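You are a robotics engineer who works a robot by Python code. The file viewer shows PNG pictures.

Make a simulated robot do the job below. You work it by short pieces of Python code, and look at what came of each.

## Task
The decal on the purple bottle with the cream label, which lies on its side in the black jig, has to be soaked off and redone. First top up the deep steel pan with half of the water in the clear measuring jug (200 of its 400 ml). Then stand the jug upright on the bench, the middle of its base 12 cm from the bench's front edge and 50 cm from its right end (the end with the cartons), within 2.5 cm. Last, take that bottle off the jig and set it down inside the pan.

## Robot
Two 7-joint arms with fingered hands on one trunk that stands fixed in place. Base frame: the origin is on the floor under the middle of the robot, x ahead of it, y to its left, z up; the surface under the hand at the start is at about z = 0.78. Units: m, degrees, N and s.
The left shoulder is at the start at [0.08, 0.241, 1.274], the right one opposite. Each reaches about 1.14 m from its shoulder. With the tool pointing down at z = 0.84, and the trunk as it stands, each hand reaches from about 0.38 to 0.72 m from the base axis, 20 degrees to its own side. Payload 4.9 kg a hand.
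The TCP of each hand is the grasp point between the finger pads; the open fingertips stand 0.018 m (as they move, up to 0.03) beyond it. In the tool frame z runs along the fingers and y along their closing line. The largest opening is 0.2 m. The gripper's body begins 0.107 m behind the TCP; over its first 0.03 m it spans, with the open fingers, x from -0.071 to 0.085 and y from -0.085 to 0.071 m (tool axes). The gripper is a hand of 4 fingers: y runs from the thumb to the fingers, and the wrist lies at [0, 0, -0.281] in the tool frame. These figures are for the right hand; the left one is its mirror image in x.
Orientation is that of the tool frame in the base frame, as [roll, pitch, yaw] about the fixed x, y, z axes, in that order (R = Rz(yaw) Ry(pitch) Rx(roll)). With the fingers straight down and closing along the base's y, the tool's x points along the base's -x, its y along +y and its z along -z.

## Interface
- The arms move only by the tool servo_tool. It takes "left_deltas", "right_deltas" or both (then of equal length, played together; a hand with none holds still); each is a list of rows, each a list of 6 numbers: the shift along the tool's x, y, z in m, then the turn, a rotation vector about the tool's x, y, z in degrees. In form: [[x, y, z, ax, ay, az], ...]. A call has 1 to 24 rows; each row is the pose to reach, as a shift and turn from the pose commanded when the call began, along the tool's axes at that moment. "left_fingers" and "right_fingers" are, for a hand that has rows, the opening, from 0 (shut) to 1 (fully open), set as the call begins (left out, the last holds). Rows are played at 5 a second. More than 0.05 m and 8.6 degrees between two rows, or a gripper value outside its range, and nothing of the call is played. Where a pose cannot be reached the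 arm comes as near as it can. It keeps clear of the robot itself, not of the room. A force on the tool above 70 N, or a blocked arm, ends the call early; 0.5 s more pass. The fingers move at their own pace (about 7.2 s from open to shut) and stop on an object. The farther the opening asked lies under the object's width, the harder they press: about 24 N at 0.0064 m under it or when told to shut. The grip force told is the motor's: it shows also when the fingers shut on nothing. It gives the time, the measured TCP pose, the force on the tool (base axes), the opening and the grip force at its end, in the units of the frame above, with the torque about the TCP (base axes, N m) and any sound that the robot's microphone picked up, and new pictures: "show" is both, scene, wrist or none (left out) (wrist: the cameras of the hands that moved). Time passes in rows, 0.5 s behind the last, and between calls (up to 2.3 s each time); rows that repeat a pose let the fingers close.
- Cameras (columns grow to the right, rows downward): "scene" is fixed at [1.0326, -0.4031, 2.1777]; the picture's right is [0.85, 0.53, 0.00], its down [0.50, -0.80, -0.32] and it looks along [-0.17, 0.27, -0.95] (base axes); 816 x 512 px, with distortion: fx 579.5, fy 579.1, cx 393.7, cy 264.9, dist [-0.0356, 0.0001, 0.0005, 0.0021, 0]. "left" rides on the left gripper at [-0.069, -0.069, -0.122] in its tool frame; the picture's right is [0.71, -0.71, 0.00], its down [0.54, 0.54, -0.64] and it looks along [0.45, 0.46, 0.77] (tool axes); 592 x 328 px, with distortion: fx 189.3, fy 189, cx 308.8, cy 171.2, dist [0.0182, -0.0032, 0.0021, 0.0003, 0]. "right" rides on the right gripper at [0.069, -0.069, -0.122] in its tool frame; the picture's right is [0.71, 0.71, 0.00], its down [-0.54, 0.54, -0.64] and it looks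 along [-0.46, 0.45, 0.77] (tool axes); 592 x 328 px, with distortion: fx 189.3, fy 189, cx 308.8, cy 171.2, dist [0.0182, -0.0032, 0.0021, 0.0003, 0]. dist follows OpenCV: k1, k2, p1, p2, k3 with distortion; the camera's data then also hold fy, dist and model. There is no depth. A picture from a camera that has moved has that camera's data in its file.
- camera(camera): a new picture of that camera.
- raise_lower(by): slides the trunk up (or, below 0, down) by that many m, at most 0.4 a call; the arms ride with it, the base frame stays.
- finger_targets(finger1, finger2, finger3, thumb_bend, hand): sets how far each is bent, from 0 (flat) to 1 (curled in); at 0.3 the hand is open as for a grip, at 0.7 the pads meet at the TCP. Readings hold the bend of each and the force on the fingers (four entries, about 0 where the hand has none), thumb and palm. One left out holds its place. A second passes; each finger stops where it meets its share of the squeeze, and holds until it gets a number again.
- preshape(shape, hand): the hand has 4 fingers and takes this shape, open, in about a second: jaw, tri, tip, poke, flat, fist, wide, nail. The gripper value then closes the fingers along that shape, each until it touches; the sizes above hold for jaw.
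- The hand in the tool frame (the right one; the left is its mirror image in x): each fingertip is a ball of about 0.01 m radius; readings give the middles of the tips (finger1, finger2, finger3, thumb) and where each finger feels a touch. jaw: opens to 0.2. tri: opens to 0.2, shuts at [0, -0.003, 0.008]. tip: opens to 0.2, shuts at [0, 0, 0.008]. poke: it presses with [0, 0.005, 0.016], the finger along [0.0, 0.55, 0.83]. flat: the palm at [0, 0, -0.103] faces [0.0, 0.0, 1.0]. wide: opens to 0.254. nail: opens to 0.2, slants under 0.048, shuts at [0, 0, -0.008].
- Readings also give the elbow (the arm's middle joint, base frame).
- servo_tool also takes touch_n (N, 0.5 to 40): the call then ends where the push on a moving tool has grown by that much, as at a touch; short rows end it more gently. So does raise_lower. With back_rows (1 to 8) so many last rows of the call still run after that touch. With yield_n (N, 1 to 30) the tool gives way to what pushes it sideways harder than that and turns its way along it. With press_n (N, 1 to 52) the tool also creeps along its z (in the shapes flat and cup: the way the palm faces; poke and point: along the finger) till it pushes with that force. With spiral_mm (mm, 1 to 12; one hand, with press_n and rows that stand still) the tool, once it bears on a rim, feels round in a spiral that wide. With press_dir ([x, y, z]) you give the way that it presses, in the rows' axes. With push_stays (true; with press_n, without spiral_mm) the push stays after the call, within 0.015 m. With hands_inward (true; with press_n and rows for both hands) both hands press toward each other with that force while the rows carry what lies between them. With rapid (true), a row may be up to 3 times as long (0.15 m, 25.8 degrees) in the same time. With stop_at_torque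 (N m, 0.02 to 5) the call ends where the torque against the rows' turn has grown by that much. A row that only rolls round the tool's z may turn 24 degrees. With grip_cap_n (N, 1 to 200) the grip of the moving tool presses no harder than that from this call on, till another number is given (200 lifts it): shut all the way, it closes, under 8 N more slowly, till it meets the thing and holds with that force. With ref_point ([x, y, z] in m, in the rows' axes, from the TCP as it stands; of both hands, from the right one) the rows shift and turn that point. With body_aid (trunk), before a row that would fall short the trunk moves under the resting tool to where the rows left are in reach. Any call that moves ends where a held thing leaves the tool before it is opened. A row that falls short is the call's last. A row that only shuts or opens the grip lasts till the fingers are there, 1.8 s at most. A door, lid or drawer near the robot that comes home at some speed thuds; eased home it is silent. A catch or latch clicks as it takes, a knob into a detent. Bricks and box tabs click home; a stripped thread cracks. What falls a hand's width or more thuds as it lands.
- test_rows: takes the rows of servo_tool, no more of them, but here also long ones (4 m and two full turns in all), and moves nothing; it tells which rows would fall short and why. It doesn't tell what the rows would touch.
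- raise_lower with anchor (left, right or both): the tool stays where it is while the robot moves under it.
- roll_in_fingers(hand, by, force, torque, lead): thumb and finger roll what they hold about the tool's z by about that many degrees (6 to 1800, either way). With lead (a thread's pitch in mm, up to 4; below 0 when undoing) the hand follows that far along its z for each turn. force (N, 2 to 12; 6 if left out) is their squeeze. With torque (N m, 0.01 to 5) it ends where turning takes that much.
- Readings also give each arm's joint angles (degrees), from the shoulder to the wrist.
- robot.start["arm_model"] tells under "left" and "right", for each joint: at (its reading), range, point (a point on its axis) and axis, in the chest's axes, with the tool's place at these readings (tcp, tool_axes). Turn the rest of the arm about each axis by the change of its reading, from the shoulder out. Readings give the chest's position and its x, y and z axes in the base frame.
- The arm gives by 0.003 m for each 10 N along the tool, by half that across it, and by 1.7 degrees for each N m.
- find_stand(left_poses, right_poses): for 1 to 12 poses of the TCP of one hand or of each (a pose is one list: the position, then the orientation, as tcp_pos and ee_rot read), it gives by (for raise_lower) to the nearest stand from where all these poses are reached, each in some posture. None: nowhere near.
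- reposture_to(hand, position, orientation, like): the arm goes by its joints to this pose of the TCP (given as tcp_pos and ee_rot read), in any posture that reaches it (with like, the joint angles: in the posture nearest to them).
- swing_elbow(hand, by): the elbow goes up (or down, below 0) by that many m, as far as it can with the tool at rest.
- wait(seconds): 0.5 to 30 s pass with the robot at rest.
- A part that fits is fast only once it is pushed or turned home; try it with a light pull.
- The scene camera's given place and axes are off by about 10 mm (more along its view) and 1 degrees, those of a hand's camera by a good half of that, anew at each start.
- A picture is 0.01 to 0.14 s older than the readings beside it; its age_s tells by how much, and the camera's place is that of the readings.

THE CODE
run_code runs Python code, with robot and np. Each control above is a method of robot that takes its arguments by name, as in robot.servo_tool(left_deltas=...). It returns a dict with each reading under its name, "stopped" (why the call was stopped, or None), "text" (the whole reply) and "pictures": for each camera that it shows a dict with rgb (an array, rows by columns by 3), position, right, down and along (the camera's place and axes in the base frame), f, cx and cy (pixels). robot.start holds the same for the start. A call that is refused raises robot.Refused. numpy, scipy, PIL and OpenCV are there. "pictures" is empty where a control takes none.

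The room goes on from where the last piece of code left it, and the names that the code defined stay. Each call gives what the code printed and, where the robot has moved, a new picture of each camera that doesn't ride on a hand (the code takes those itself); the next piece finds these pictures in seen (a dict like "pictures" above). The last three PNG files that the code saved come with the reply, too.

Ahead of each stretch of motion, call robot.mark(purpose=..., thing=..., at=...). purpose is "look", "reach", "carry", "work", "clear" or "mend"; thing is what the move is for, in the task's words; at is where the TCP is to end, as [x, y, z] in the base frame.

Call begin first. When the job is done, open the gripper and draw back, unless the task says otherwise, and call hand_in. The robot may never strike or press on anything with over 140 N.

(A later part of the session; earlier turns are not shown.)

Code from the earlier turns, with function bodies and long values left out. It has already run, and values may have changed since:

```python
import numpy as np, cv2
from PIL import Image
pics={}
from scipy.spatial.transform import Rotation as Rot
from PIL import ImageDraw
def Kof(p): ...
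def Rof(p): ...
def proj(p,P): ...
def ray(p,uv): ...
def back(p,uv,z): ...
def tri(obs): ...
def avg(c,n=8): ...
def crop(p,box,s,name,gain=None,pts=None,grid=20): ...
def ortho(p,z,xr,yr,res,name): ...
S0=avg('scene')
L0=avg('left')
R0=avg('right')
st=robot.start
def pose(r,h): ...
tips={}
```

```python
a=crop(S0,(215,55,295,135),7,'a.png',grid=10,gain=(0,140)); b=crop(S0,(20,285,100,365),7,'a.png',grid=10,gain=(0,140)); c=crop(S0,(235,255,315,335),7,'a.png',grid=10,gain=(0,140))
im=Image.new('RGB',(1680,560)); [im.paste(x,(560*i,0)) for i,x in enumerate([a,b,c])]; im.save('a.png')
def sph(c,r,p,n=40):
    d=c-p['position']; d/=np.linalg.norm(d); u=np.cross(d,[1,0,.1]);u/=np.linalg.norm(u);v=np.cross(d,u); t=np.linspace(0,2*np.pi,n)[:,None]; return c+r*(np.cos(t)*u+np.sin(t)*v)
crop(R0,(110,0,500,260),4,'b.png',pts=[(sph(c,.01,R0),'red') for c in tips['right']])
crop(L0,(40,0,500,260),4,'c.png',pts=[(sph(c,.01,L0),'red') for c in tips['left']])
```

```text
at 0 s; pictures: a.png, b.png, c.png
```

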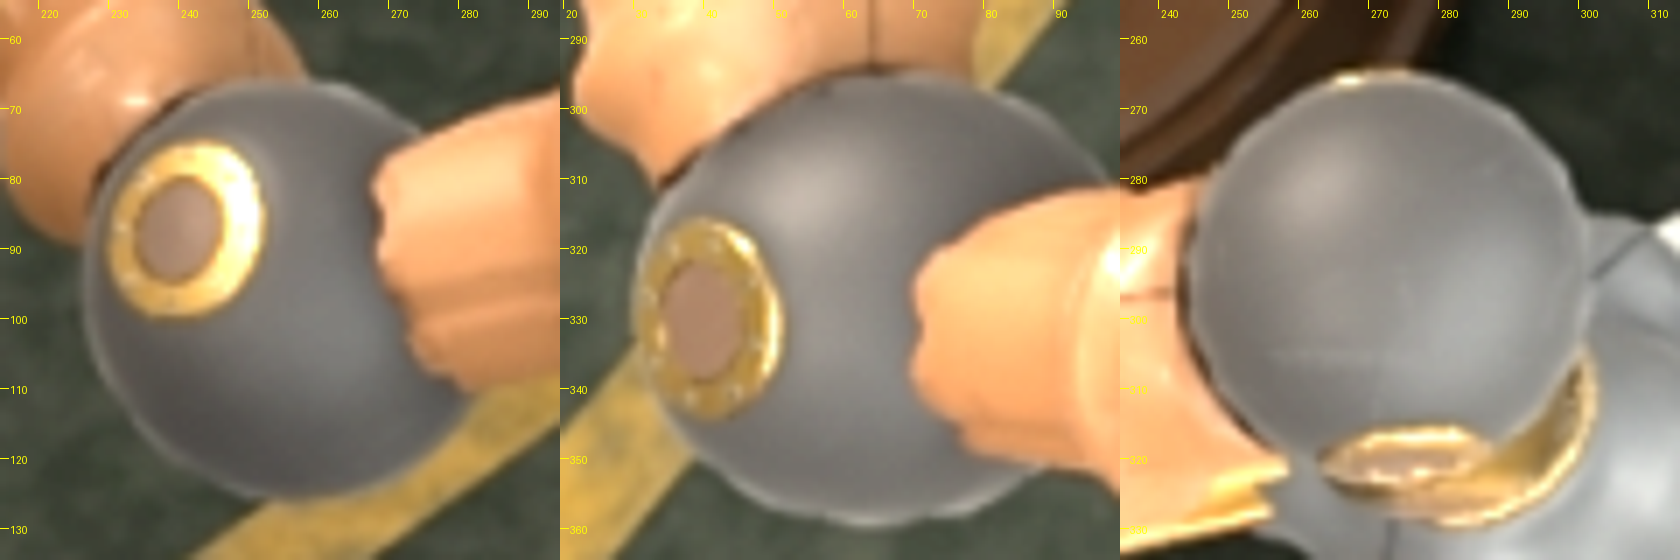

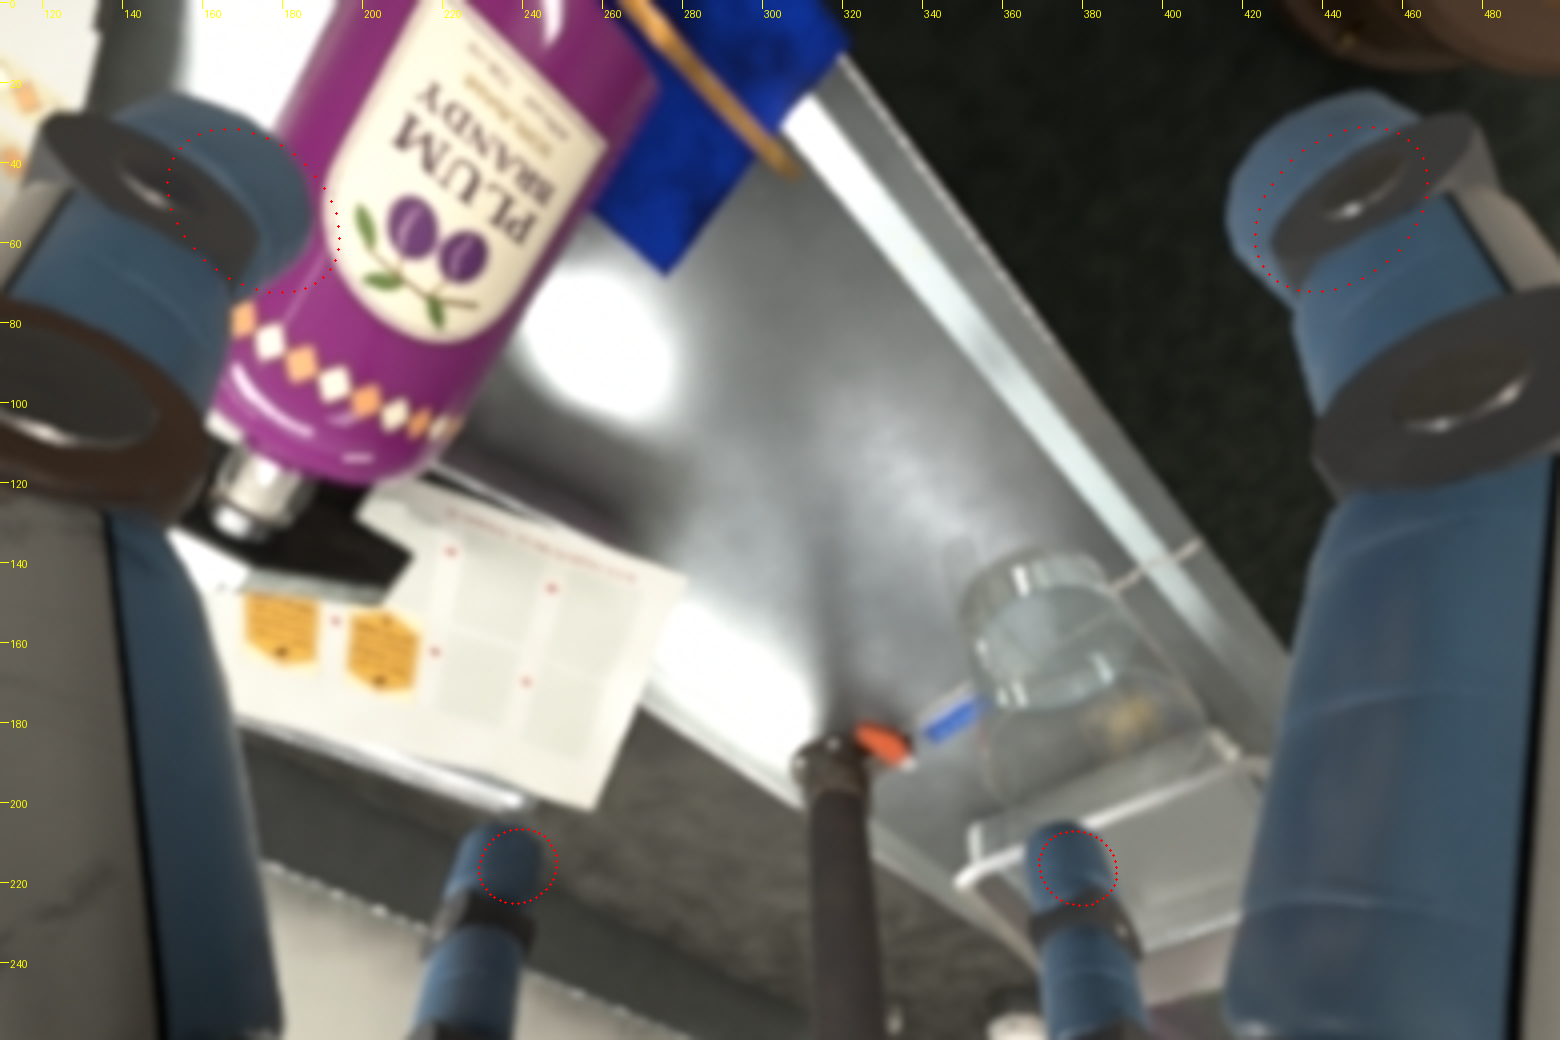

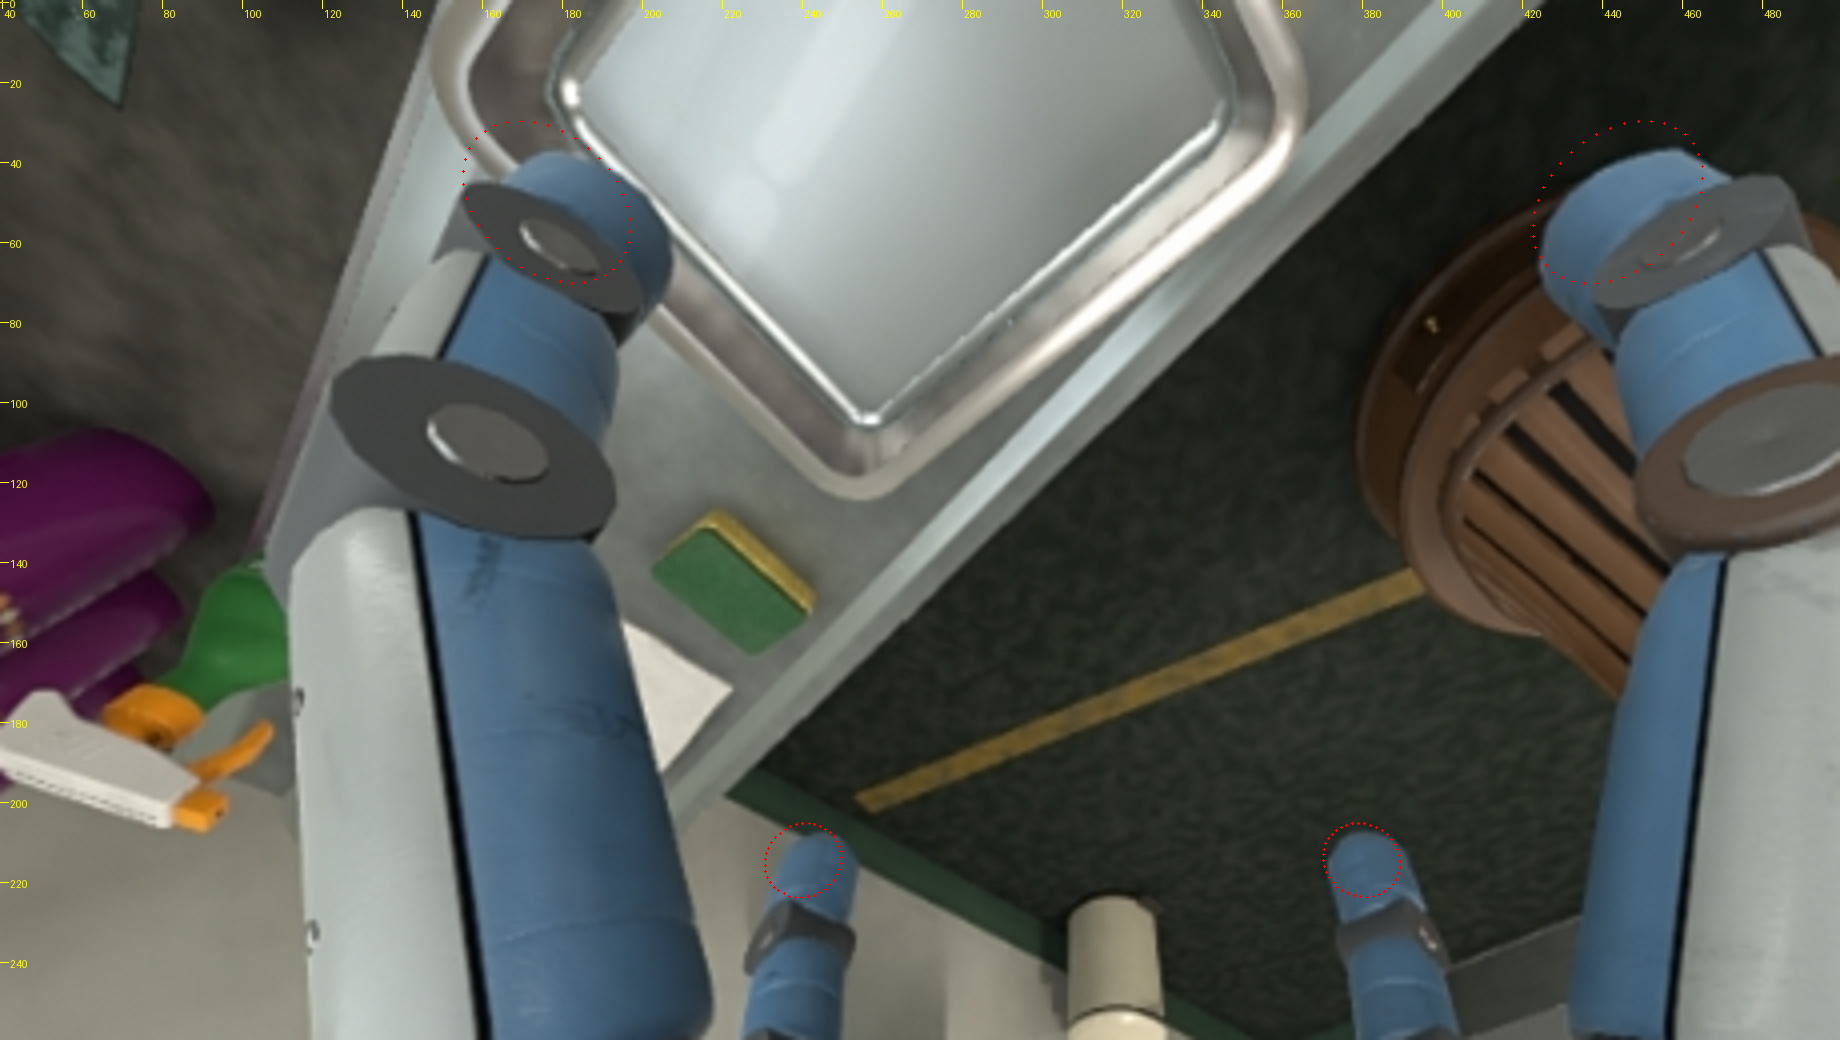

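```python
from scipy.optimize import least_squares
S0['cam']='scene';L0['cam']='left';R0['cam']='right'
CAL={'scene':np.zeros(6),'left':np.zeros(6),'right':np.zeros(6)}
def cor(p,c=None):
    c=CAL[p['cam']] if c is None else c
    M=Rof(p); q=dict(p); q['position']=p['position']+c[:3]@M
    M2=Rot.from_rotvec(c[3:]).as_matrix()@M; q['right'],q['down'],q['along']=M2; return q
tR,RR=pose(st,'right'); tL,RL=pose(st,'left')
known=[(S0,tips['left'][0],(494,129.7),1),(S0,tips['left'][2],(402,81.2),1),(S0,tips['left'][3],(420,144),1),
(S0,tips['right'][1],(331.3,290),1),(S0,tips['right'][2],(348,368.5),1),(S0,tips['right'][3],(265,388),1),
(S0,np.array(st['left_elbow']),(256.5,96),1),(S0,np.array(st['right_elbow']),(65.5,327.2),1.5),(S0,tR-0.281*RR[:,2],(272.6,293.7),.7)]
pr=proj(R0,tips['right']); pl=proj(L0,tips['left'])
for i,o,s in [(0,(-7,-8),2),(1,(-3.3,-2),1),(2,(-3.8,-1.5),1),(3,(-7.5,-8),2)]: known.append((R0,tips['right'][i],pr[i]+o,s))
for i,o,s in [(0,(10,9),2),(1,(4.5,2.5),1),(2,(1.3,2.3),1),(3,(2,8.5),2)]: known.append((L0,tips['left'][i],pl[i]+o,s))
ties={'padc':[(S0,(307.5,382.7)),(R0,(276,68))],'paper':[(S0,(372.5,369.3)),(R0,(281.3,143.5))],'weld':[(S0,(355,250)),(R0,(409.5,135))],
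'brush':[(S0,(291,363.5)),(R0,(308.5,43))],'label':[(S0,(281.5,387)),(R0,(261,35.5))],'plum1':[(S0,(296,402.5)),(R0,(225.3,64))],'plum2':[(S0,(292.5,408.5)),(R0,(212.7,56.5))],
'dot':[(S0,(384,402.3)),(R0,(247.5,146.5))],'bolt1':[(S0,(446.5,320.3)),(R0,(318,185.3))],'bolt2':[(S0,(457.2,329)),(R0,(309.5,190.3))],'piv':[(S0,(442.8,295)),(R0,(336.5,190.5))],
'stain':[(S0,(414.5,237.5)),(R0,(392,179.5))],
'sp1':[(S0,(508,115.5)),(L0,(216.5,131.3))],'sp2':[(S0,(521.3,102.5)),(L0,(202.5,142))],'sp3':[(S0,(496.5,83.7)),(L0,(227.7,163.3))],'cloth':[(S0,(502.2,71)),(L0,(222.5,171.7))],
'sq':[(S0,(600,198)),(L0,(69.5,26.5))],'trig':[(S0,(594.3,53.5)),(L0,(106.5,181))]}
def BA(verbose=True):
    names=list(ties); X0=[tri([(cor(p),uv) for p,uv in ties[n]])[0] for n in names]
    cams=['scene','left','right']
    def res(v):
        C={c:v[6*i:6*i+6] for i,c in enumerate(cams)}; r=[]; cache={}
        def cc(p):
            if id(p) not in cache: cache[id(p)]=cor(p,C[p['cam']])
            return cache[id(p)]
        r+=list(C['scene']/[.01,.01,.02,.02,.02,.02])
        for c in cams[1:]: r+=list(C[c]/[.005,.005,.008,.01,.01,.01])
        for p,P,uv,s in known: r+=list((proj(cc(p),P)[0]-uv)/s)
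        for i,n in enumerate(names):
            for p,uv in ties[n]: r+=list((proj(cc(p),v[18+3*i:21+3*i])[0]-uv)/.7)
        return np.array(r)
    s=least_squares(res,np.r_[np.concatenate([CAL[c] for c in cams]),np.ravel(X0)],loss='soft_l1',f_scale=1.5,x_scale=.01)
    for i,c in enumerate(cams): CAL[c]=s.x[6*i:6*i+6]; print(c,CAL[c][:3],np.degrees(CAL[c][3:]))
    PT={n:s.x[18+3*i:21+3*i] for i,n in enumerate(names)}
    if verbose:
        print([tuple((proj(cor(p),P)[0]-uv).round(1).tolist()) for p,P,uv,s_ in known])
        for n in names: print(n,PT[n],[tuple((proj(cor(p),PT[n])[0]-uv).round(1).tolist()) for p,uv in ties[n]])
    return PT
PT=BA()
ortho(cor(S0),.78,(.5,1.2),(-.8,.7),.001,'o.png')
ortho(cor(R0),.78,(.5,1.2),(-.8,.7),.001,'o2.png')
ortho(cor(L0),.78,(.5,1.2),(-.8,.7),.001,'o3.png')
```

```text
scene [ 0.0113 -0.0082  0.0033] [-0.6817 -1.3392 -0.0371]
left [-0.0051 -0.0043 -0.0033] [ 0.2666 -0.4986 -0.5915]
right [0.0023 0.0034 0.0012] [-0.1216 -0.5014 -0.267 ]
[(-1.0, 0.3), (0.4, 1.3), (0.4, -0.0), (0.0, 0.5), (-0.7, -0.8), (0.5, -1.1), (-3.1, -1.1), (-0.9, -1.8), (0.6, 0.4), (1.3, 1.5), (-0.0, -0.8), (-0.4, -0.4), (-1.1, 1.1), (-1.5, 0.9), (-0.2, 0.4), (0.6, -1.0), (-0.7, 0.0)]
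padc [ 0.8011 -0.3204  0.8615] [(-0.0, 0.0), (0.0, 0.0)]
paper [ 0.9092 -0.2184  0.8624] [(-0.1, 0.3), (0.2, 0.1)]
weld [0.6983 0.0289 0.7803] [(-0.1, -0.1), (-0.1, 0.0)]
brush [ 0.7389 -0.3037  0.8341] [(-0.2, 0.4), (0.3, 0.2)]
label [ 0.7705 -0.3596  0.9232] [(0.3, -0.3), (-0.1, -0.2)]
plum1 [ 0.8202 -0.3712  0.9524] [(0.1, -0.1), (-0.0, -0.0)]
plum2 [ 0.8218 -0.3851  0.957 ] [(0.0, -0.0), (-0.0, -0.0)]
dot [ 0.9698 -0.2665  0.8598] [(-0.1, 0.1), (0.1, 0.1)]
bolt1 [ 0.992  -0.0077  0.7804] [(-0.0, -0.0), (-0.0, -0.0)]
bolt2 [ 1.0254 -0.0136  0.7835] [(-0.0, -0.1), (-0.1, -0.0)]
piv [0.9532 0.0372 0.8003] [(0.1, 0.3), (0.4, 0.1)]
stain [0.8107 0.1404 0.7796] [(-0.0, -0.0), (-0.0, 0.0)]
sp1 [0.8455 0.5934 0.7905] [(-0.1, 0.5), (-0.2, 0.5)]
sp2 [0.8574 0.653  0.7909] [(0.0, 0.3), (-0.0, 0.4)]
sp3 [0.7656 0.6753 0.7873] [(-0.1, -0.1), (-0.1, -0.1)]
cloth [0.7555 0.739  0.7682] [(0.1, 0.1), (0.1, 0.1)]
sq [1.1401 0.5519 0.8223] [(0.6, -26.7), (0.5, -0.9)]
trig [0.9691 0.7972 0.9271] [(0.0, 0.1), (0.0, 0.1)]
at 0 s; pictures: o.png, o2.png, o3.png
```

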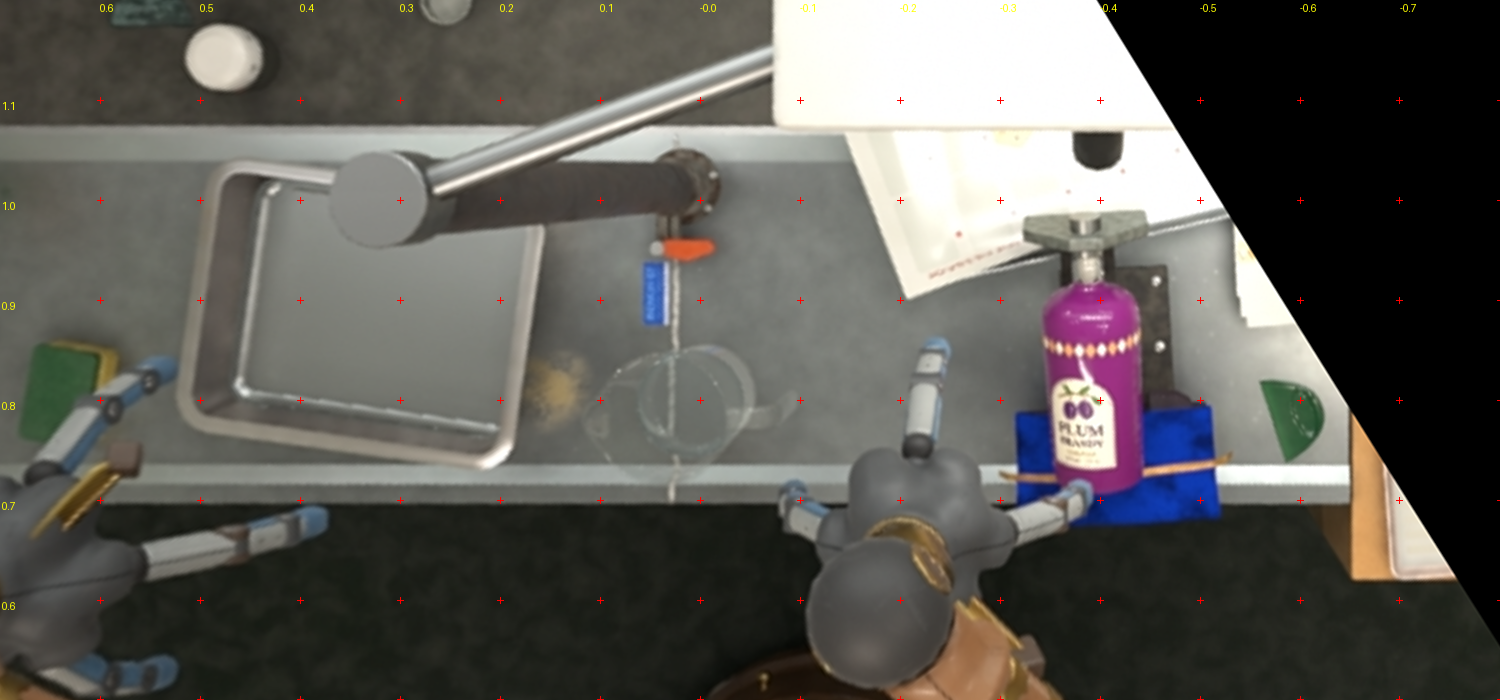

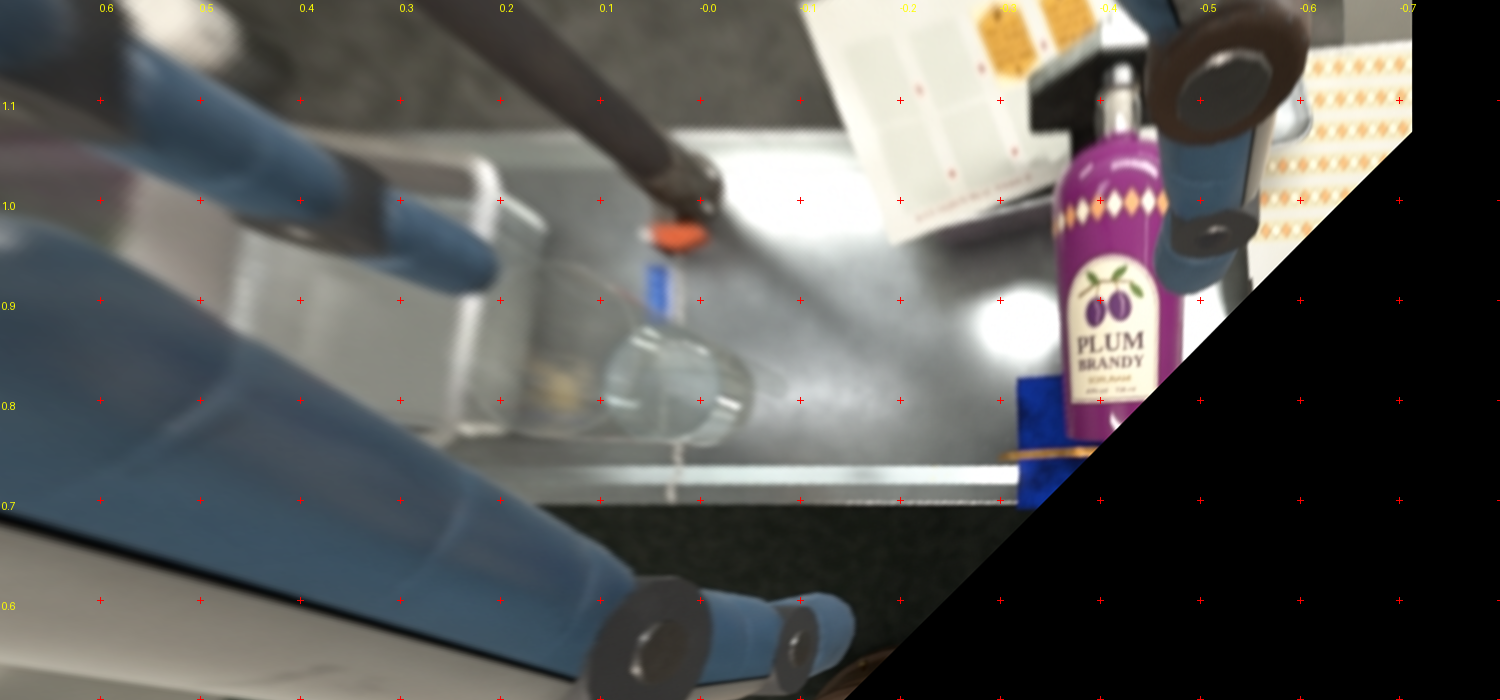

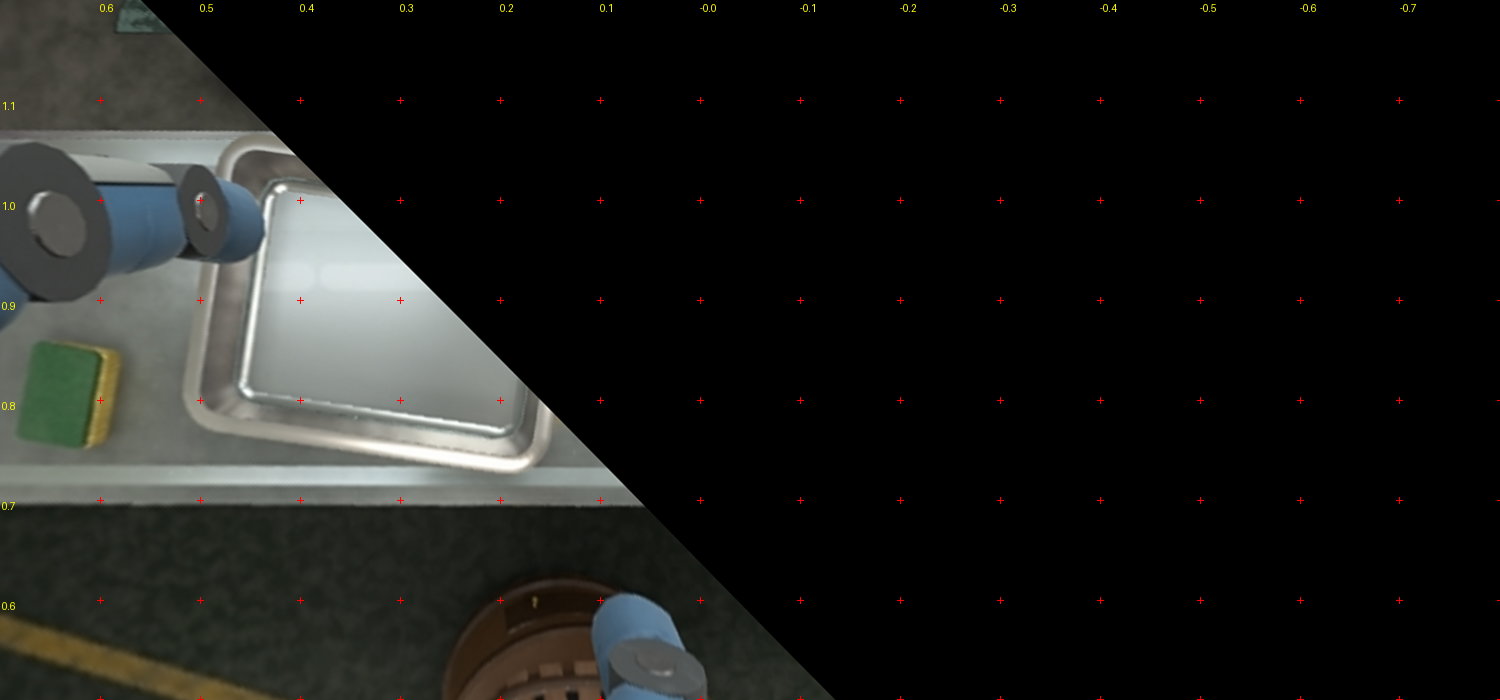

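```python
ties['sq']=[(S0,(612.7,175)),(L0,(69.5,26.5))]
PT=BA(False); print(PT)
def cp(pts,box,s): return np.array(pts,float)/s+np.array(box[:2])-.5
sb=(340,215); rb=(290,100)
JO={'rim':[(S0,cp([(408,653),(625,400),(620,460),(608,525),(300,250),(230,300),(190,380),(180,450),(320,635),(500,635)],sb,9)),(R0,cp([(465,640),(480,575),(700,470),(790,485),(850,560),(490,695)],rb,7))],
'base':[(S0,cp([(400,772),(300,740),(500,738),(555,665)],sb,9)),(R0,cp([(545,255),(460,295),(420,370),(630,268),(675,310)],rb,7))],
'water':[(S0,cp([(400,362),(210,530),(590,540),(400,725),(270,410),(530,410)],sb,9)),(R0,cp([(600,322),(500,360),(452,440),(480,520),(560,540),(690,490),(735,410),(690,345)],rb,7))]}
def fitcirc(obs,x0):
    f=lambda v: np.concatenate([np.linalg.norm(back(cor(p),uv,v[2])[:,:2]-v[:2],axis=1)-v[3] for p,uv in obs])
    s=least_squares(f,x0,x_scale=.01); return s.x,np.std(s.fun)
def circ(v,n=60):
    t=np.linspace(0,2*np.pi,n); return np.c_[v[0]+v[3]*np.cos(t),v[1]+v[3]*np.sin(t),np.full(n,v[2])]
JC={k:fitcirc(JO[k],[.8,0,.85,.05])[0] for k in JO}; print(JC)
print('spout',back(cor(S0),cp([(540,215)],sb,9),JC['rim'][2]))
pts=[(circ(JC[k]),c) for k,c in zip(JC,['red','lime','cyan'])]
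crop(cor(R0),(290,100,450,260),7,'r_jug.png',gain=(60,170),grid=10,pts=pts)
crop(cor(S0),(340,215,460,335),9,'jug.png',gain=(80,160),grid=10,pts=pts)
a=ortho(cor(S0),.865,(.7,1.1),(.1,.55),.0006,'o.png'); b=ortho(cor(L0),.865,(.7,1.1),(.1,.55),.0006,'o.png')
im=Image.new('RGB',(a.width*2,a.height)); im.paste(a,(0,0)); im.paste(b,(a.width,0)); im.save('o.png')
```

```text
scene [ 0.0128 -0.0075  0.0043] [-0.7141 -1.2466 -0.0989]
left [-0.0044 -0.0037 -0.0034] [ 0.1127 -0.2913 -0.2742]
right [0.0021 0.0035 0.0012] [-0.1745 -0.5399 -0.2845]
{'padc': array([ 0.8005, -0.3205,  0.8629]), 'paper': array([ 0.9085, -0.2187,  0.8631]), 'weld': array([0.6978, 0.0284, 0.781 ]), 'brush': array([ 0.7385, -0.3039,  0.8361]), 'label': array([ 0.77  , -0.3596,  0.9245]), 'plum1': array([ 0.8197, -0.3711,  0.9533]), 'plum2': array([ 0.8213, -0.385 ,  0.9579]), 'dot': array([ 0.9689, -0.2667,  0.8605]), 'bolt1': array([ 0.9911, -0.0084,  0.781 ]), 'bolt2': array([ 1.0244, -0.0143,  0.7841]), 'piv': array([0.9524, 0.0365, 0.8008]), 'stain': array([0.8101, 0.1397, 0.7802]), 'sp1': array([0.8475, 0.5791, 0.8106]), 'sp2': array([0.8589, 0.6392, 0.8085]), 'sp3': array([0.77  , 0.6575, 0.8091]), 'cloth': array([0.7592, 0.7238, 0.7856]), 'sq': array([1.1762, 0.5934, 0.7729]), 'trig': array([0.9683, 0.7898, 0.9341])}
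{'rim': array([ 0.8062, -0.0045,  0.9194,  0.0581]), 'base': array([ 0.8041, -0.0041,  0.779 ,  0.05  ]), 'water': array([ 0.8035, -0.0012,  0.8272,  0.0515])}
spout [[0.8043 0.0664 0.9194]]
at 0 s; pictures: r_jug.png, jug.png, o.png
```

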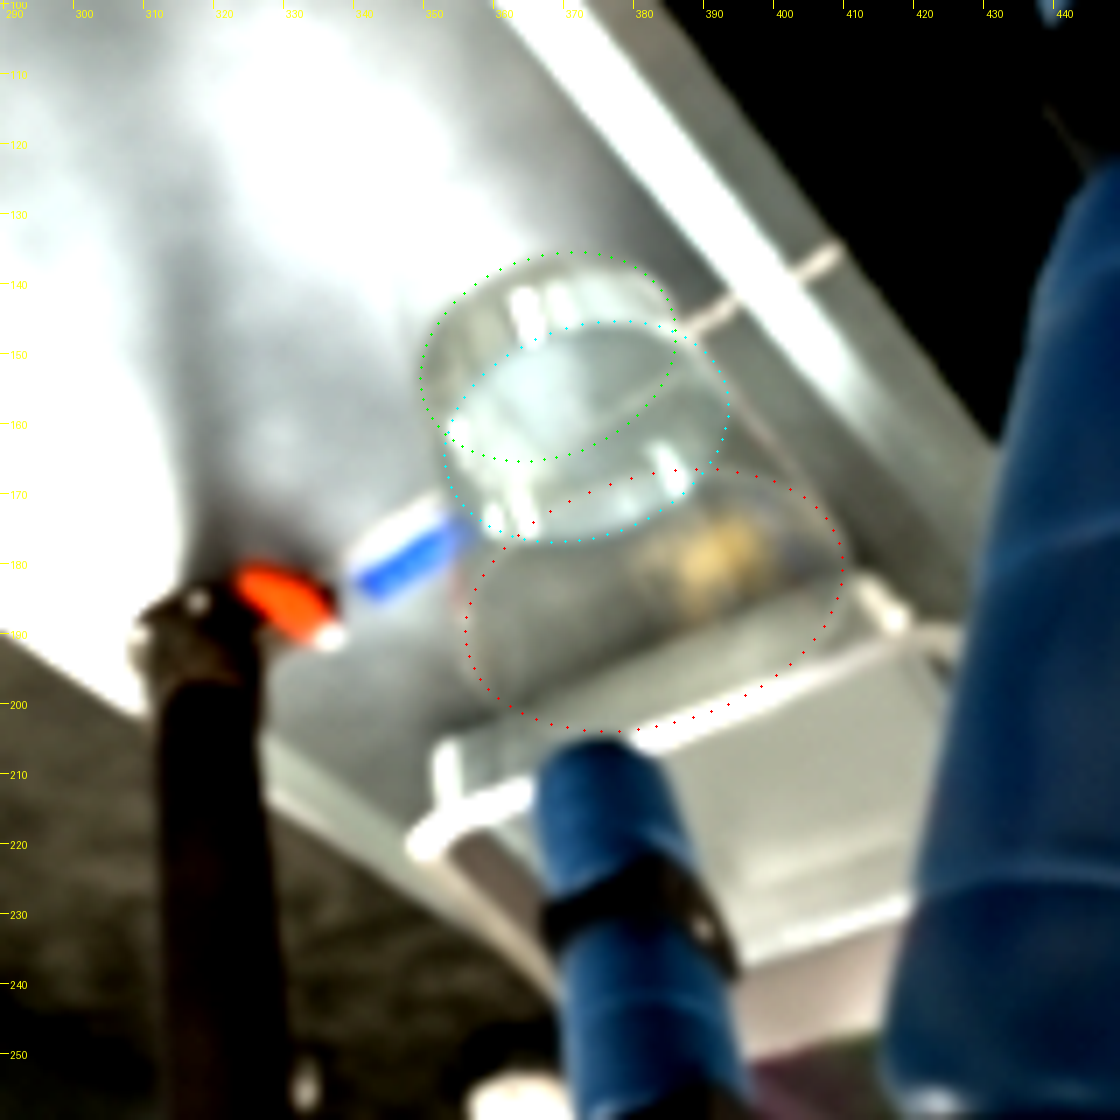

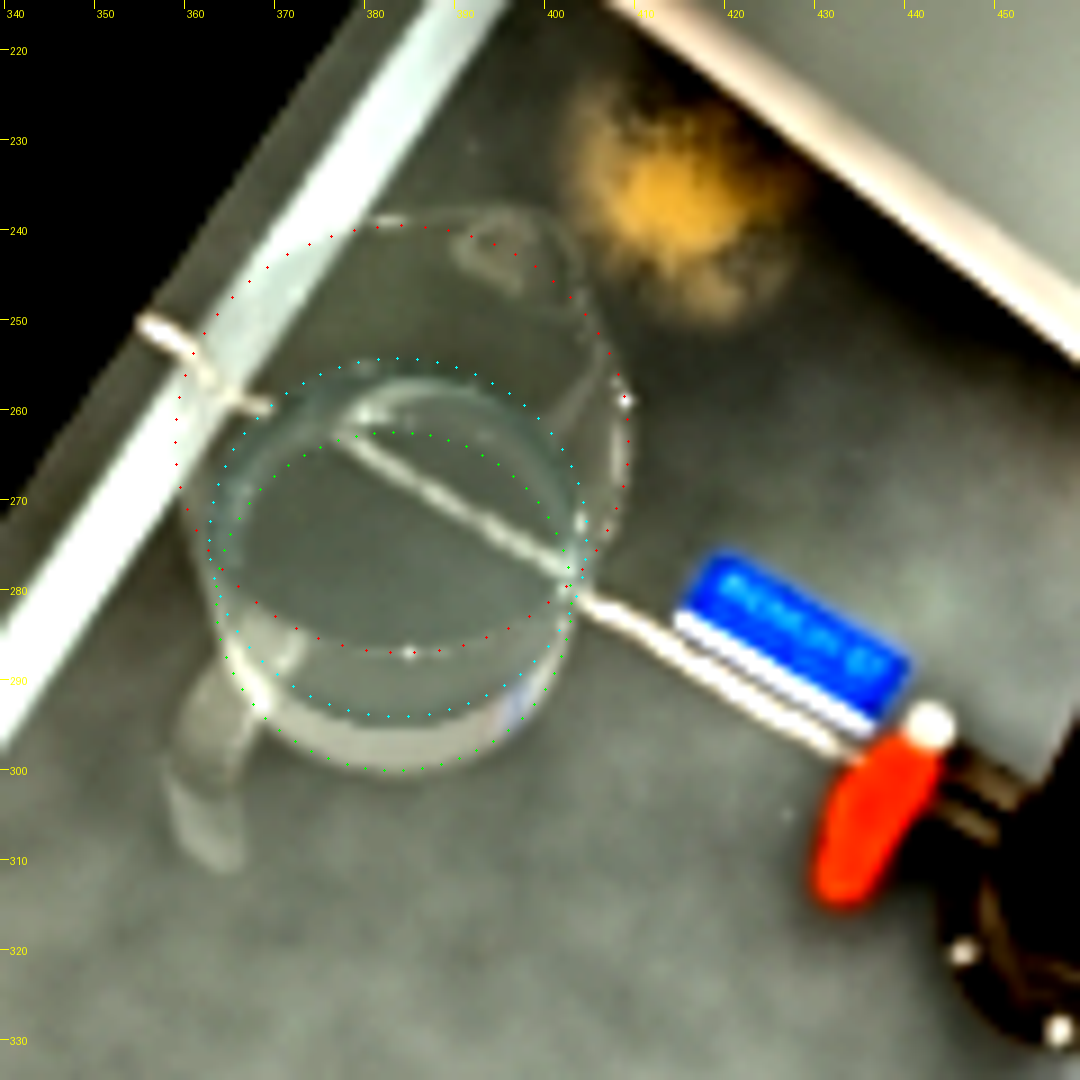

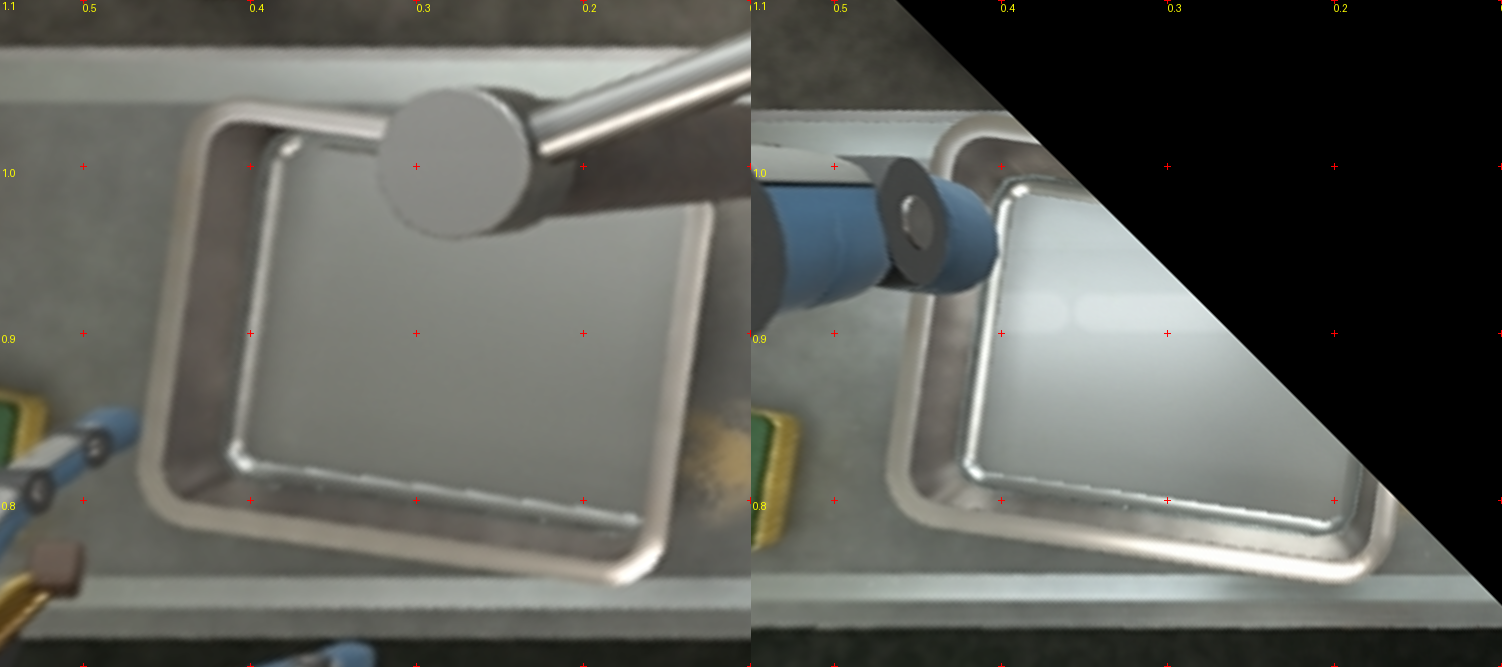

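```python
from scipy.spatial.transform import Slerp
from math import comb
def onplane(p,uv,P,n):
    d=ray(p,uv); t=((P-p['position'])@n)/(d@n); return p['position']+d*t[:,None]
print('finger joints',(onplane(cor(L0),[(162,110),(179,62)],tL-0.011*RL[:,1],RL[:,1])-tL)@RL)
print((onplane(cor(S0),[(482,82)],tL,RL[:,1])-tL)@RL,(onplane(cor(S0),[(489,110.5),(492,124.5)],tL-0.011*RL[:,1],RL[:,1])-tL)@RL)
CMD={'left':(tL.copy(),RL.copy()),'right':(tR.copy(),RR.copy())}
DOWN=np.diag([-1.,1,-1])
def Rz(a): return Rot.from_euler('z',a,degrees=True).as_matrix()
def Rx(a): return Rot.from_euler('x',a,degrees=True).as_matrix()
def Ry(a): return Rot.from_euler('y',a,degrees=True).as_matrix()
def eul(R): return Rot.from_matrix(R).as_euler('xyz',degrees=True)
def P6(t,R): return [float(x) for x in np.r_[t,eul(R)]]
def rows_of(h,poses):
    t0,R0_=CMD[h]
    return [[float(x) for x in np.r_[R0_.T@(t-t0),Rot.from_matrix(R0_.T@R).as_rotvec(degrees=True)]] for t,R in poses]
def ease(n,a=.3):
    t=np.linspace(0,1,1001); v=np.minimum(1,np.minimum(t,1-t)/a); v=np.sin(v*np.pi/2); s=np.cumsum(v); s/=s[-1]
    return np.interp(np.arange(1,n+1)/n,t,s)
def bez(C,s):
    C=np.array(C,float);n=len(C)-1; return sum(comb(n,i)*s**i*(1-s)**(n-i)*C[i] for i in range(n+1))
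def path(h,ctrl,R1=None,n=10,rw=(0,1),start=None):
    t0,R0_=start or CMD[h]; R1=R0_ if R1 is None else R1
    sl=Slerp([0,1],Rot.from_matrix([R0_,R1]))
    return [(bez([t0]+list(ctrl),s),sl(np.clip((s-rw[0])/(rw[1]-rw[0]),0,1)).as_matrix()) for s in ease(n)]
def steps(h,poses):
    q=[CMD[h]]+list(poses)
    return max(np.linalg.norm(a[0]-b[0]) for a,b in zip(q,q[1:])),max(np.degrees(Rot.from_matrix(a[1].T@b[1]).magnitude()) for a,b in zip(q,q[1:]))
LOG=[]
def go(h,poses,fingers=None,quiet=False,**kw):
    a={h+'_deltas':rows_of(h,poses)}
    if fingers is not None: a[h+'_fingers']=fingers
    r=robot.servo_tool(**a,**kw); LOG.append(r)
    CMD[h]=pose(r,h) if r['stopped'] else (np.array(poses[-1][0]),np.array(poses[-1][1]))
    if not quiet: rep(r,h)
    return r
def rep(r,h):
    o='right' if h=='left' else 'left'
    print('stopped:',r['stopped']); print('\n'.join(l for l in r['text'].split('\n') if not l.startswith(o+'_') and not l.startswith('chest axes')))
def test(h,poses):
    print(robot.test_rows(**{h+'_deltas':rows_of(h,poses)})['text'])
RJ=Rz(-45+1)@DOWN
print('cam dir',RJ@np.array([-.069,-.069,-.122]))
J=np.array([.805,-.004,.78])
ap=path('left',[(.80,0.0,1.10),(J[0],J[1],.975)],RJ,14,rw=(0,.9)); print(steps('left',ap))
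G=np.array([J[0],J[1],.88]); lip_t=RJ.T@(np.array([.8043,.0664,.9194])-G)
def pourpose(th,lip): R=Rx(-th)@RJ; return (np.array(lip)-R@lip_t,R)
seq=ap[1::2]+[(G,RJ),(G+[0,0,.13],RJ),pourpose(20,(.87,.28,1.02)),pourpose(55,(.88,.34,.94)),pourpose(78,(.88,.34,.915)),pourpose(20,(.87,.28,1.02)),(G+[0,0,.13],RJ),(G+[0.01,-.05,.02],RJ),(np.array([.817,-.15,.88]),RJ)]
test('left',seq)
print(robot.find_stand(left_poses=[P6(*q) for q in seq[-9:]])['text'])
```

```text
finger joints [[-0.0925 -0.011  -0.0563]
 [-0.1049 -0.011  -0.0199]]
[[-0.0607 -0.     -0.1146]] [[-0.0927 -0.011  -0.0604]
 [-0.1071 -0.011  -0.0231]]
cam dir [ 0.0017 -0.0976  0.122 ]
(np.float64(0.04434551468815077), np.float64(4.465792516945649))
left hand would fall short: row 12, 13, 16 (row 12: the arm is stretched; short by 0.013 m and 15.0 degrees; the last pose is in reach with the trunk moved by -0.1 m; with body_aid the robot looks for a place from which the rows are in reach)
left fingertips at the last pose, as now bent (base frame): [[0.895, -0.224, 0.873], [0.892, -0.069, 0.873], [0.736, -0.071, 0.872], [0.739, -0.227, 0.872]]
by: None
at 0 s; pictures: scene
```

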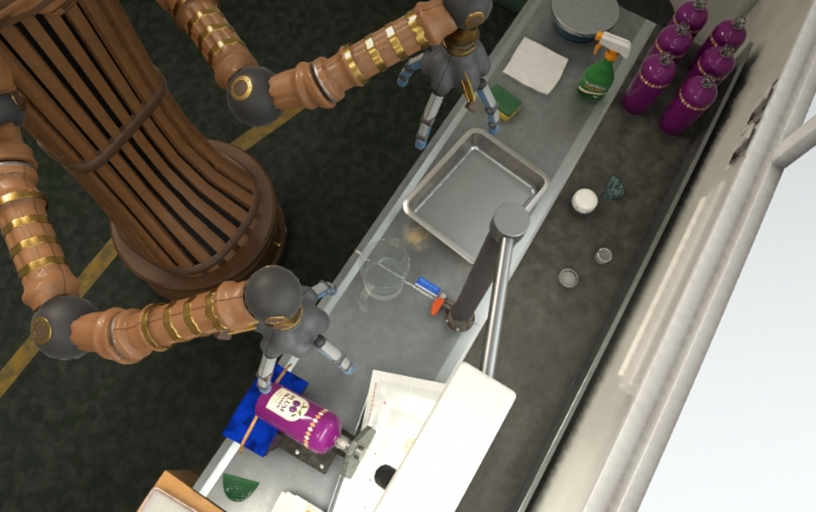

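```python
def pourpose(th,lip,psi=40): R=Rz(psi)@Rx(-th)@RJ; return (np.array(lip)-R@lip_t,R)
for psi in (20,30,40):
    seq=ap[1::2]+[(G,RJ),(G+[0,0,.13],RJ),pourpose(20,(.84,.28,1.02),psi),pourpose(55,(.85,.33,.94),psi),pourpose(78,(.85,.33,.915),psi)]
    print(psi);test('left',seq); print(robot.find_stand(left_poses=[P6(*q) for q in seq[-5:]+[(np.array([.817,-.15,.88]),RJ)]])['text'])
for y in (-.1,-.12,-.14,-.15,-.16,-.17,-.18,-.2):
    print(y,robot.find_stand(left_poses=[P6(np.array([.817,y,.88]),RJ)])['text']); test('left',ap[1::2]+[(G,RJ),(np.array([.817,y,.88]),RJ)])
RB=Rz(-45)@DOWN
for tilt in (10,20,25,30,35,40):
  for x in (.83,.85,.87):
    Rp=Rz(82.5)@Rx(-tilt)@RB
    print(tilt,x,Rp[:,2],robot.find_stand(right_poses=[P6(np.array([x,.27,.82]),Rp)])['text'])
```

```text
20
every row is in reach
left fingertips at the last pose, as now bent (base frame): [[0.949, 0.287, 1.05], [0.936, 0.317, 0.898], [0.79, 0.263, 0.9], [0.803, 0.233, 1.052]]
by: None
30
every row is in reach
left fingertips at the last pose, as now bent (base frame): [[0.956, 0.305, 1.05], [0.938, 0.332, 0.898], [0.803, 0.254, 0.9], [0.821, 0.227, 1.052]]
by: None
40
every row is in reach
left fingertips at the last pose, as now bent (base frame): [[0.959, 0.324, 1.05], [0.936, 0.348, 0.898], [0.817, 0.247, 0.9], [0.84, 0.224, 1.053]]
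by: None
-0.1 by: -0.1
every row is in reach
left fingertips at the last pose, as now bent (base frame): [[0.895, -0.174, 0.873], [0.892, -0.019, 0.873], [0.736, -0.021, 0.873], [0.739, -0.177, 0.872]]
-0.12 by: -0.1
every row is in reach
left fingertips at the last pose, as now bent (base frame): [[0.895, -0.194, 0.873], [0.892, -0.039, 0.873], [0.736, -0.041, 0.872], [0.739, -0.197, 0.872]]
-0.14 by: None
left hand would fall short: row 9 (row 9: the arm would meet the other arm; short by 0.021 m and 0.0 degrees; the last pose is in reach with the trunk moved by -0.1 m; with body_aid the robot looks for a place from which the rows are in reach)
left fingertips at the last pose, as now bent (base frame): [[0.895, -0.214, 0.873], [0.892, -0.059, 0.873], [0.736, -0.061, 0.872], [0.739, -0.217, 0.872]]
-0.15 by: None
left hand would fall short: row 9 (row 9: the arm would meet the other arm; short by 0.032 m and 0.0 degrees; the last pose is in reach with the trunk moved by -0.1 m; with body_aid the robot looks for a place from which the rows are in reach)
left fingertips at the last pose, as now bent (base frame): [[0.895, -0.224, 0.873], [0.892, -0.069, 0.873], [0.736, -0.071, 0.872], [0.739, -0.227, 0.872]]
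-0.16 by: None
left hand would fall short: row 9 (row 9: the arm would meet the other arm; short by 0.043 m and 0.0 degrees; the last pose is in reach with the trunk moved by -0.1 m; with body_aid the robot looks for a place from which the rows are in reach)
left fingertips at the last pose, as now bent (base frame): [[0.895, -0.234, 0.873], [0.892, -0.079, 0.873], [0.736, -0.081, 0.872], [0.739, -0.237, 0.872]]
-0.17 by: None
left hand would fall short: row 9 (row 9: the arm would meet the other arm; short by 0.052 m and 0.0 degrees; the last pose is in reach with the trunk moved by -0.15 m; with body_aid the robot looks for a place from which the rows are in reach)
left fingertips at the last pose, as now bent (base frame): [[0.895, -0.244, 0.873], [0.892, -0.089, 0.873], [0.736, -0.091, 0.872], [0.739, -0.247, 0.872]]
-0.18 by: None
left hand would fall short: row 9 (row 9: the arm would meet the other arm; short by 0.062 m and 0.0 degrees; the last pose is in reach with the trunk moved by -0.15 m; with body_aid the robot looks for a place from which the rows are in reach)
left fingertips at the last pose, as now bent (base frame): [[0.895, -0.254, 0.873], [0.892, -0.099, 0.873], [0.736, -0.101, 0.872], [0.739, -0.257, 0.872]]
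-0.2 by: None
left hand would fall short: row 9 (row 9: the arm would meet the other arm; short by 0.082 m and 0.0 degrees; no clear posture reaches the last pose from here; it does with the tool turned by [1.0, -30.0, 0.0] degrees about the base axes; with body_aid the robot looks for a place from which the rows are in reach)
left fingertips at the last pose, as now bent (base frame): [[0.895, -0.274, 0.873], [0.892, -0.119, 0.873], [0.736, -0.121, 0.872], [0.739, -0.277, 0.872]]
10 0.83 [ 0.1722 -0.0227 -0.9848] by: None
10 0.85 [ 0.1722 -0.0227 -0.9848] by: None
10 0.87 [ 0.1722 -0.0227 -0.9848] by: None
20 0.83 [ 0.3391 -0.0446 -0.9397] by: None
20 0.85 [ 0.3391 -0.0446 -0.9397] by: None
20 0.87 [ 0.3391 -0.0446 -0.9397] by: None
25 0.83 [ 0.419  -0.0552 -0.9063] by: None
25 0.85 [ 0.419  -0.0552 -0.9063] by: None
25 0.87 [ 0.419  -0.0552 -0.9063] by: None
30 0.83 [ 0.4957 -0.0653 -0.866 ] by: None
30 0.85 [ 0.4957 -0.0653 -0.866 ] by: None
30 0.87 [ 0.4957 -0.0653 -0.866 ] by: None
35 0.83 [ 0.5687 -0.0749 -0.8192] by: None
35 0.85 [ 0.5687 -0.0749 -0.8192] by: None
35 0.87 [ 0.5687 -0.0749 -0.8192] by: None
40 0.83 [ 0.6373 -0.0839 -0.766 ] by: 0.0
40 0.85 [ 0.6373 -0.0839 -0.766 ] by: None
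40 0.87 [ 0.6373 -0.0839 -0.766 ] by: None
at 0 s; pictures: scene
```

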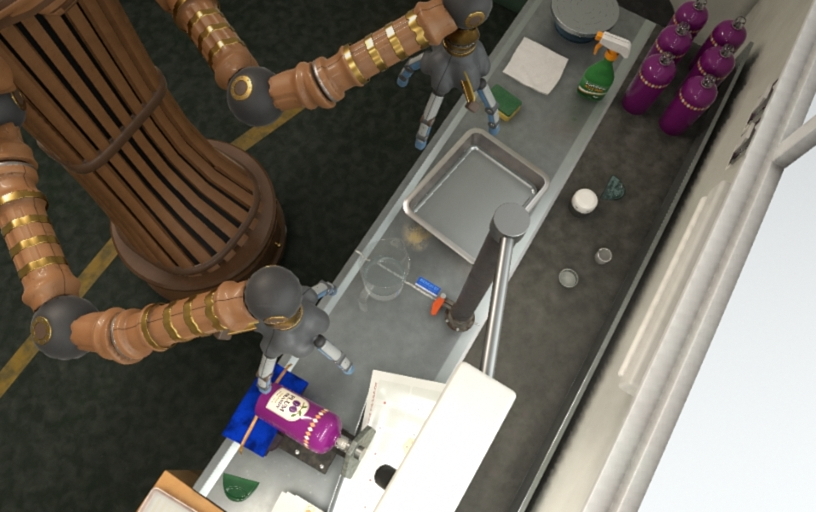

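```python
def test2(l,r):
    t=robot.test_rows(left_deltas=rows_of('left',l),right_deltas=rows_of('right',r))['text']
    print([x for x in t.split('\n') if 'fingertips' not in x])
PRE=(np.array([.82,-.385,1.08]),RB)
for psi in (0,25):
  for y in (-.15,-.165):
    test2([CMD['left'],(G,RJ),(np.array([.817,y,.88]),Rz(psi)@RJ),(np.array([.817,y,.97]),Rz(psi)@RJ)],[PRE]*4)
PARK=(np.array([.55,.62,1.08]),DOWN)
for tilt in (10,15,20,25,30,35):
  for x in (.83,.86):
    Rp=Rz(82.5)@Rx(-tilt)@RB
    print(tilt,x,end=' '); test2([PARK]*3,[PRE,(np.array([x,.27,.97]),Rp),(np.array([x,.27,.825]),Rp)])
```

```text
['every row is in reach']
['every row is in reach']
['every row is in reach']
['every row is in reach']
10 0.83 ['right hand would fall short: row 2, 3 (row 2: the arm is stretched; short by 0.013 m and 1.0 degrees; no clear posture reaches the last pose from here; it does with the tool turned by [18.0, -24.0, 4.0] degrees about the base axes; with body_aid the robot looks for a place from which the rows are in reach)']
10 0.86 ['right hand would fall short: row 2, 3 (row 2: the arm is stretched; short by 0.059 m and 7.0 degrees; no clear posture reaches the last pose from here; it does with the tool turned by [18.0, -24.0, 4.0] degrees about the base axes; with body_aid the robot looks for a place from which the rows are in reach)']
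15 0.83 ['right hand would fall short: row 3 (row 3: the arm is stretched; short by 0.036 m and 0.0 degrees; no clear posture reaches the last pose from here; it does with the tool turned by [29.0, -4.0, 8.0] degrees about the base axes; with body_aid the robot looks for a place from which the rows are in reach)']
15 0.86 ['right hand would fall short: row 2, 3 (row 2: the arm is stretched; short by 0.026 m and 3.0 degrees; no clear posture reaches the last pose from here; it does with the tool turned by [18.0, -24.0, 6.0] degrees about the base axes; with body_aid the robot looks for a place from which the rows are in reach)']
20 0.83 ['every row is in reach']
20 0.86 ['right hand would fall short: row 3 (row 3: the arm is stretched; short by 0.096 m and 0.0 degrees; no clear posture reaches the last pose from here; it does with the tool turned by [17.0, -24.0, 7.0] degrees about the base axes; with body_aid the robot looks for a place from which the rows are in reach)']
25 0.83 ['every row is in reach']
25 0.86 ['right hand would fall short: row 3 (row 3: the arm is stretched; short by 0.01 m and 0.0 degrees; the last pose is in reach with the trunk moved by -0.05 m; with body_aid the robot looks for a place from which the rows are in reach)']
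30 0.83 ['every row is in reach']
30 0.86 ['every row is in reach']
35 0.83 ['every row is in reach']
35 0.86 ['every row is in reach']
at 0 s; pictures: scene
```

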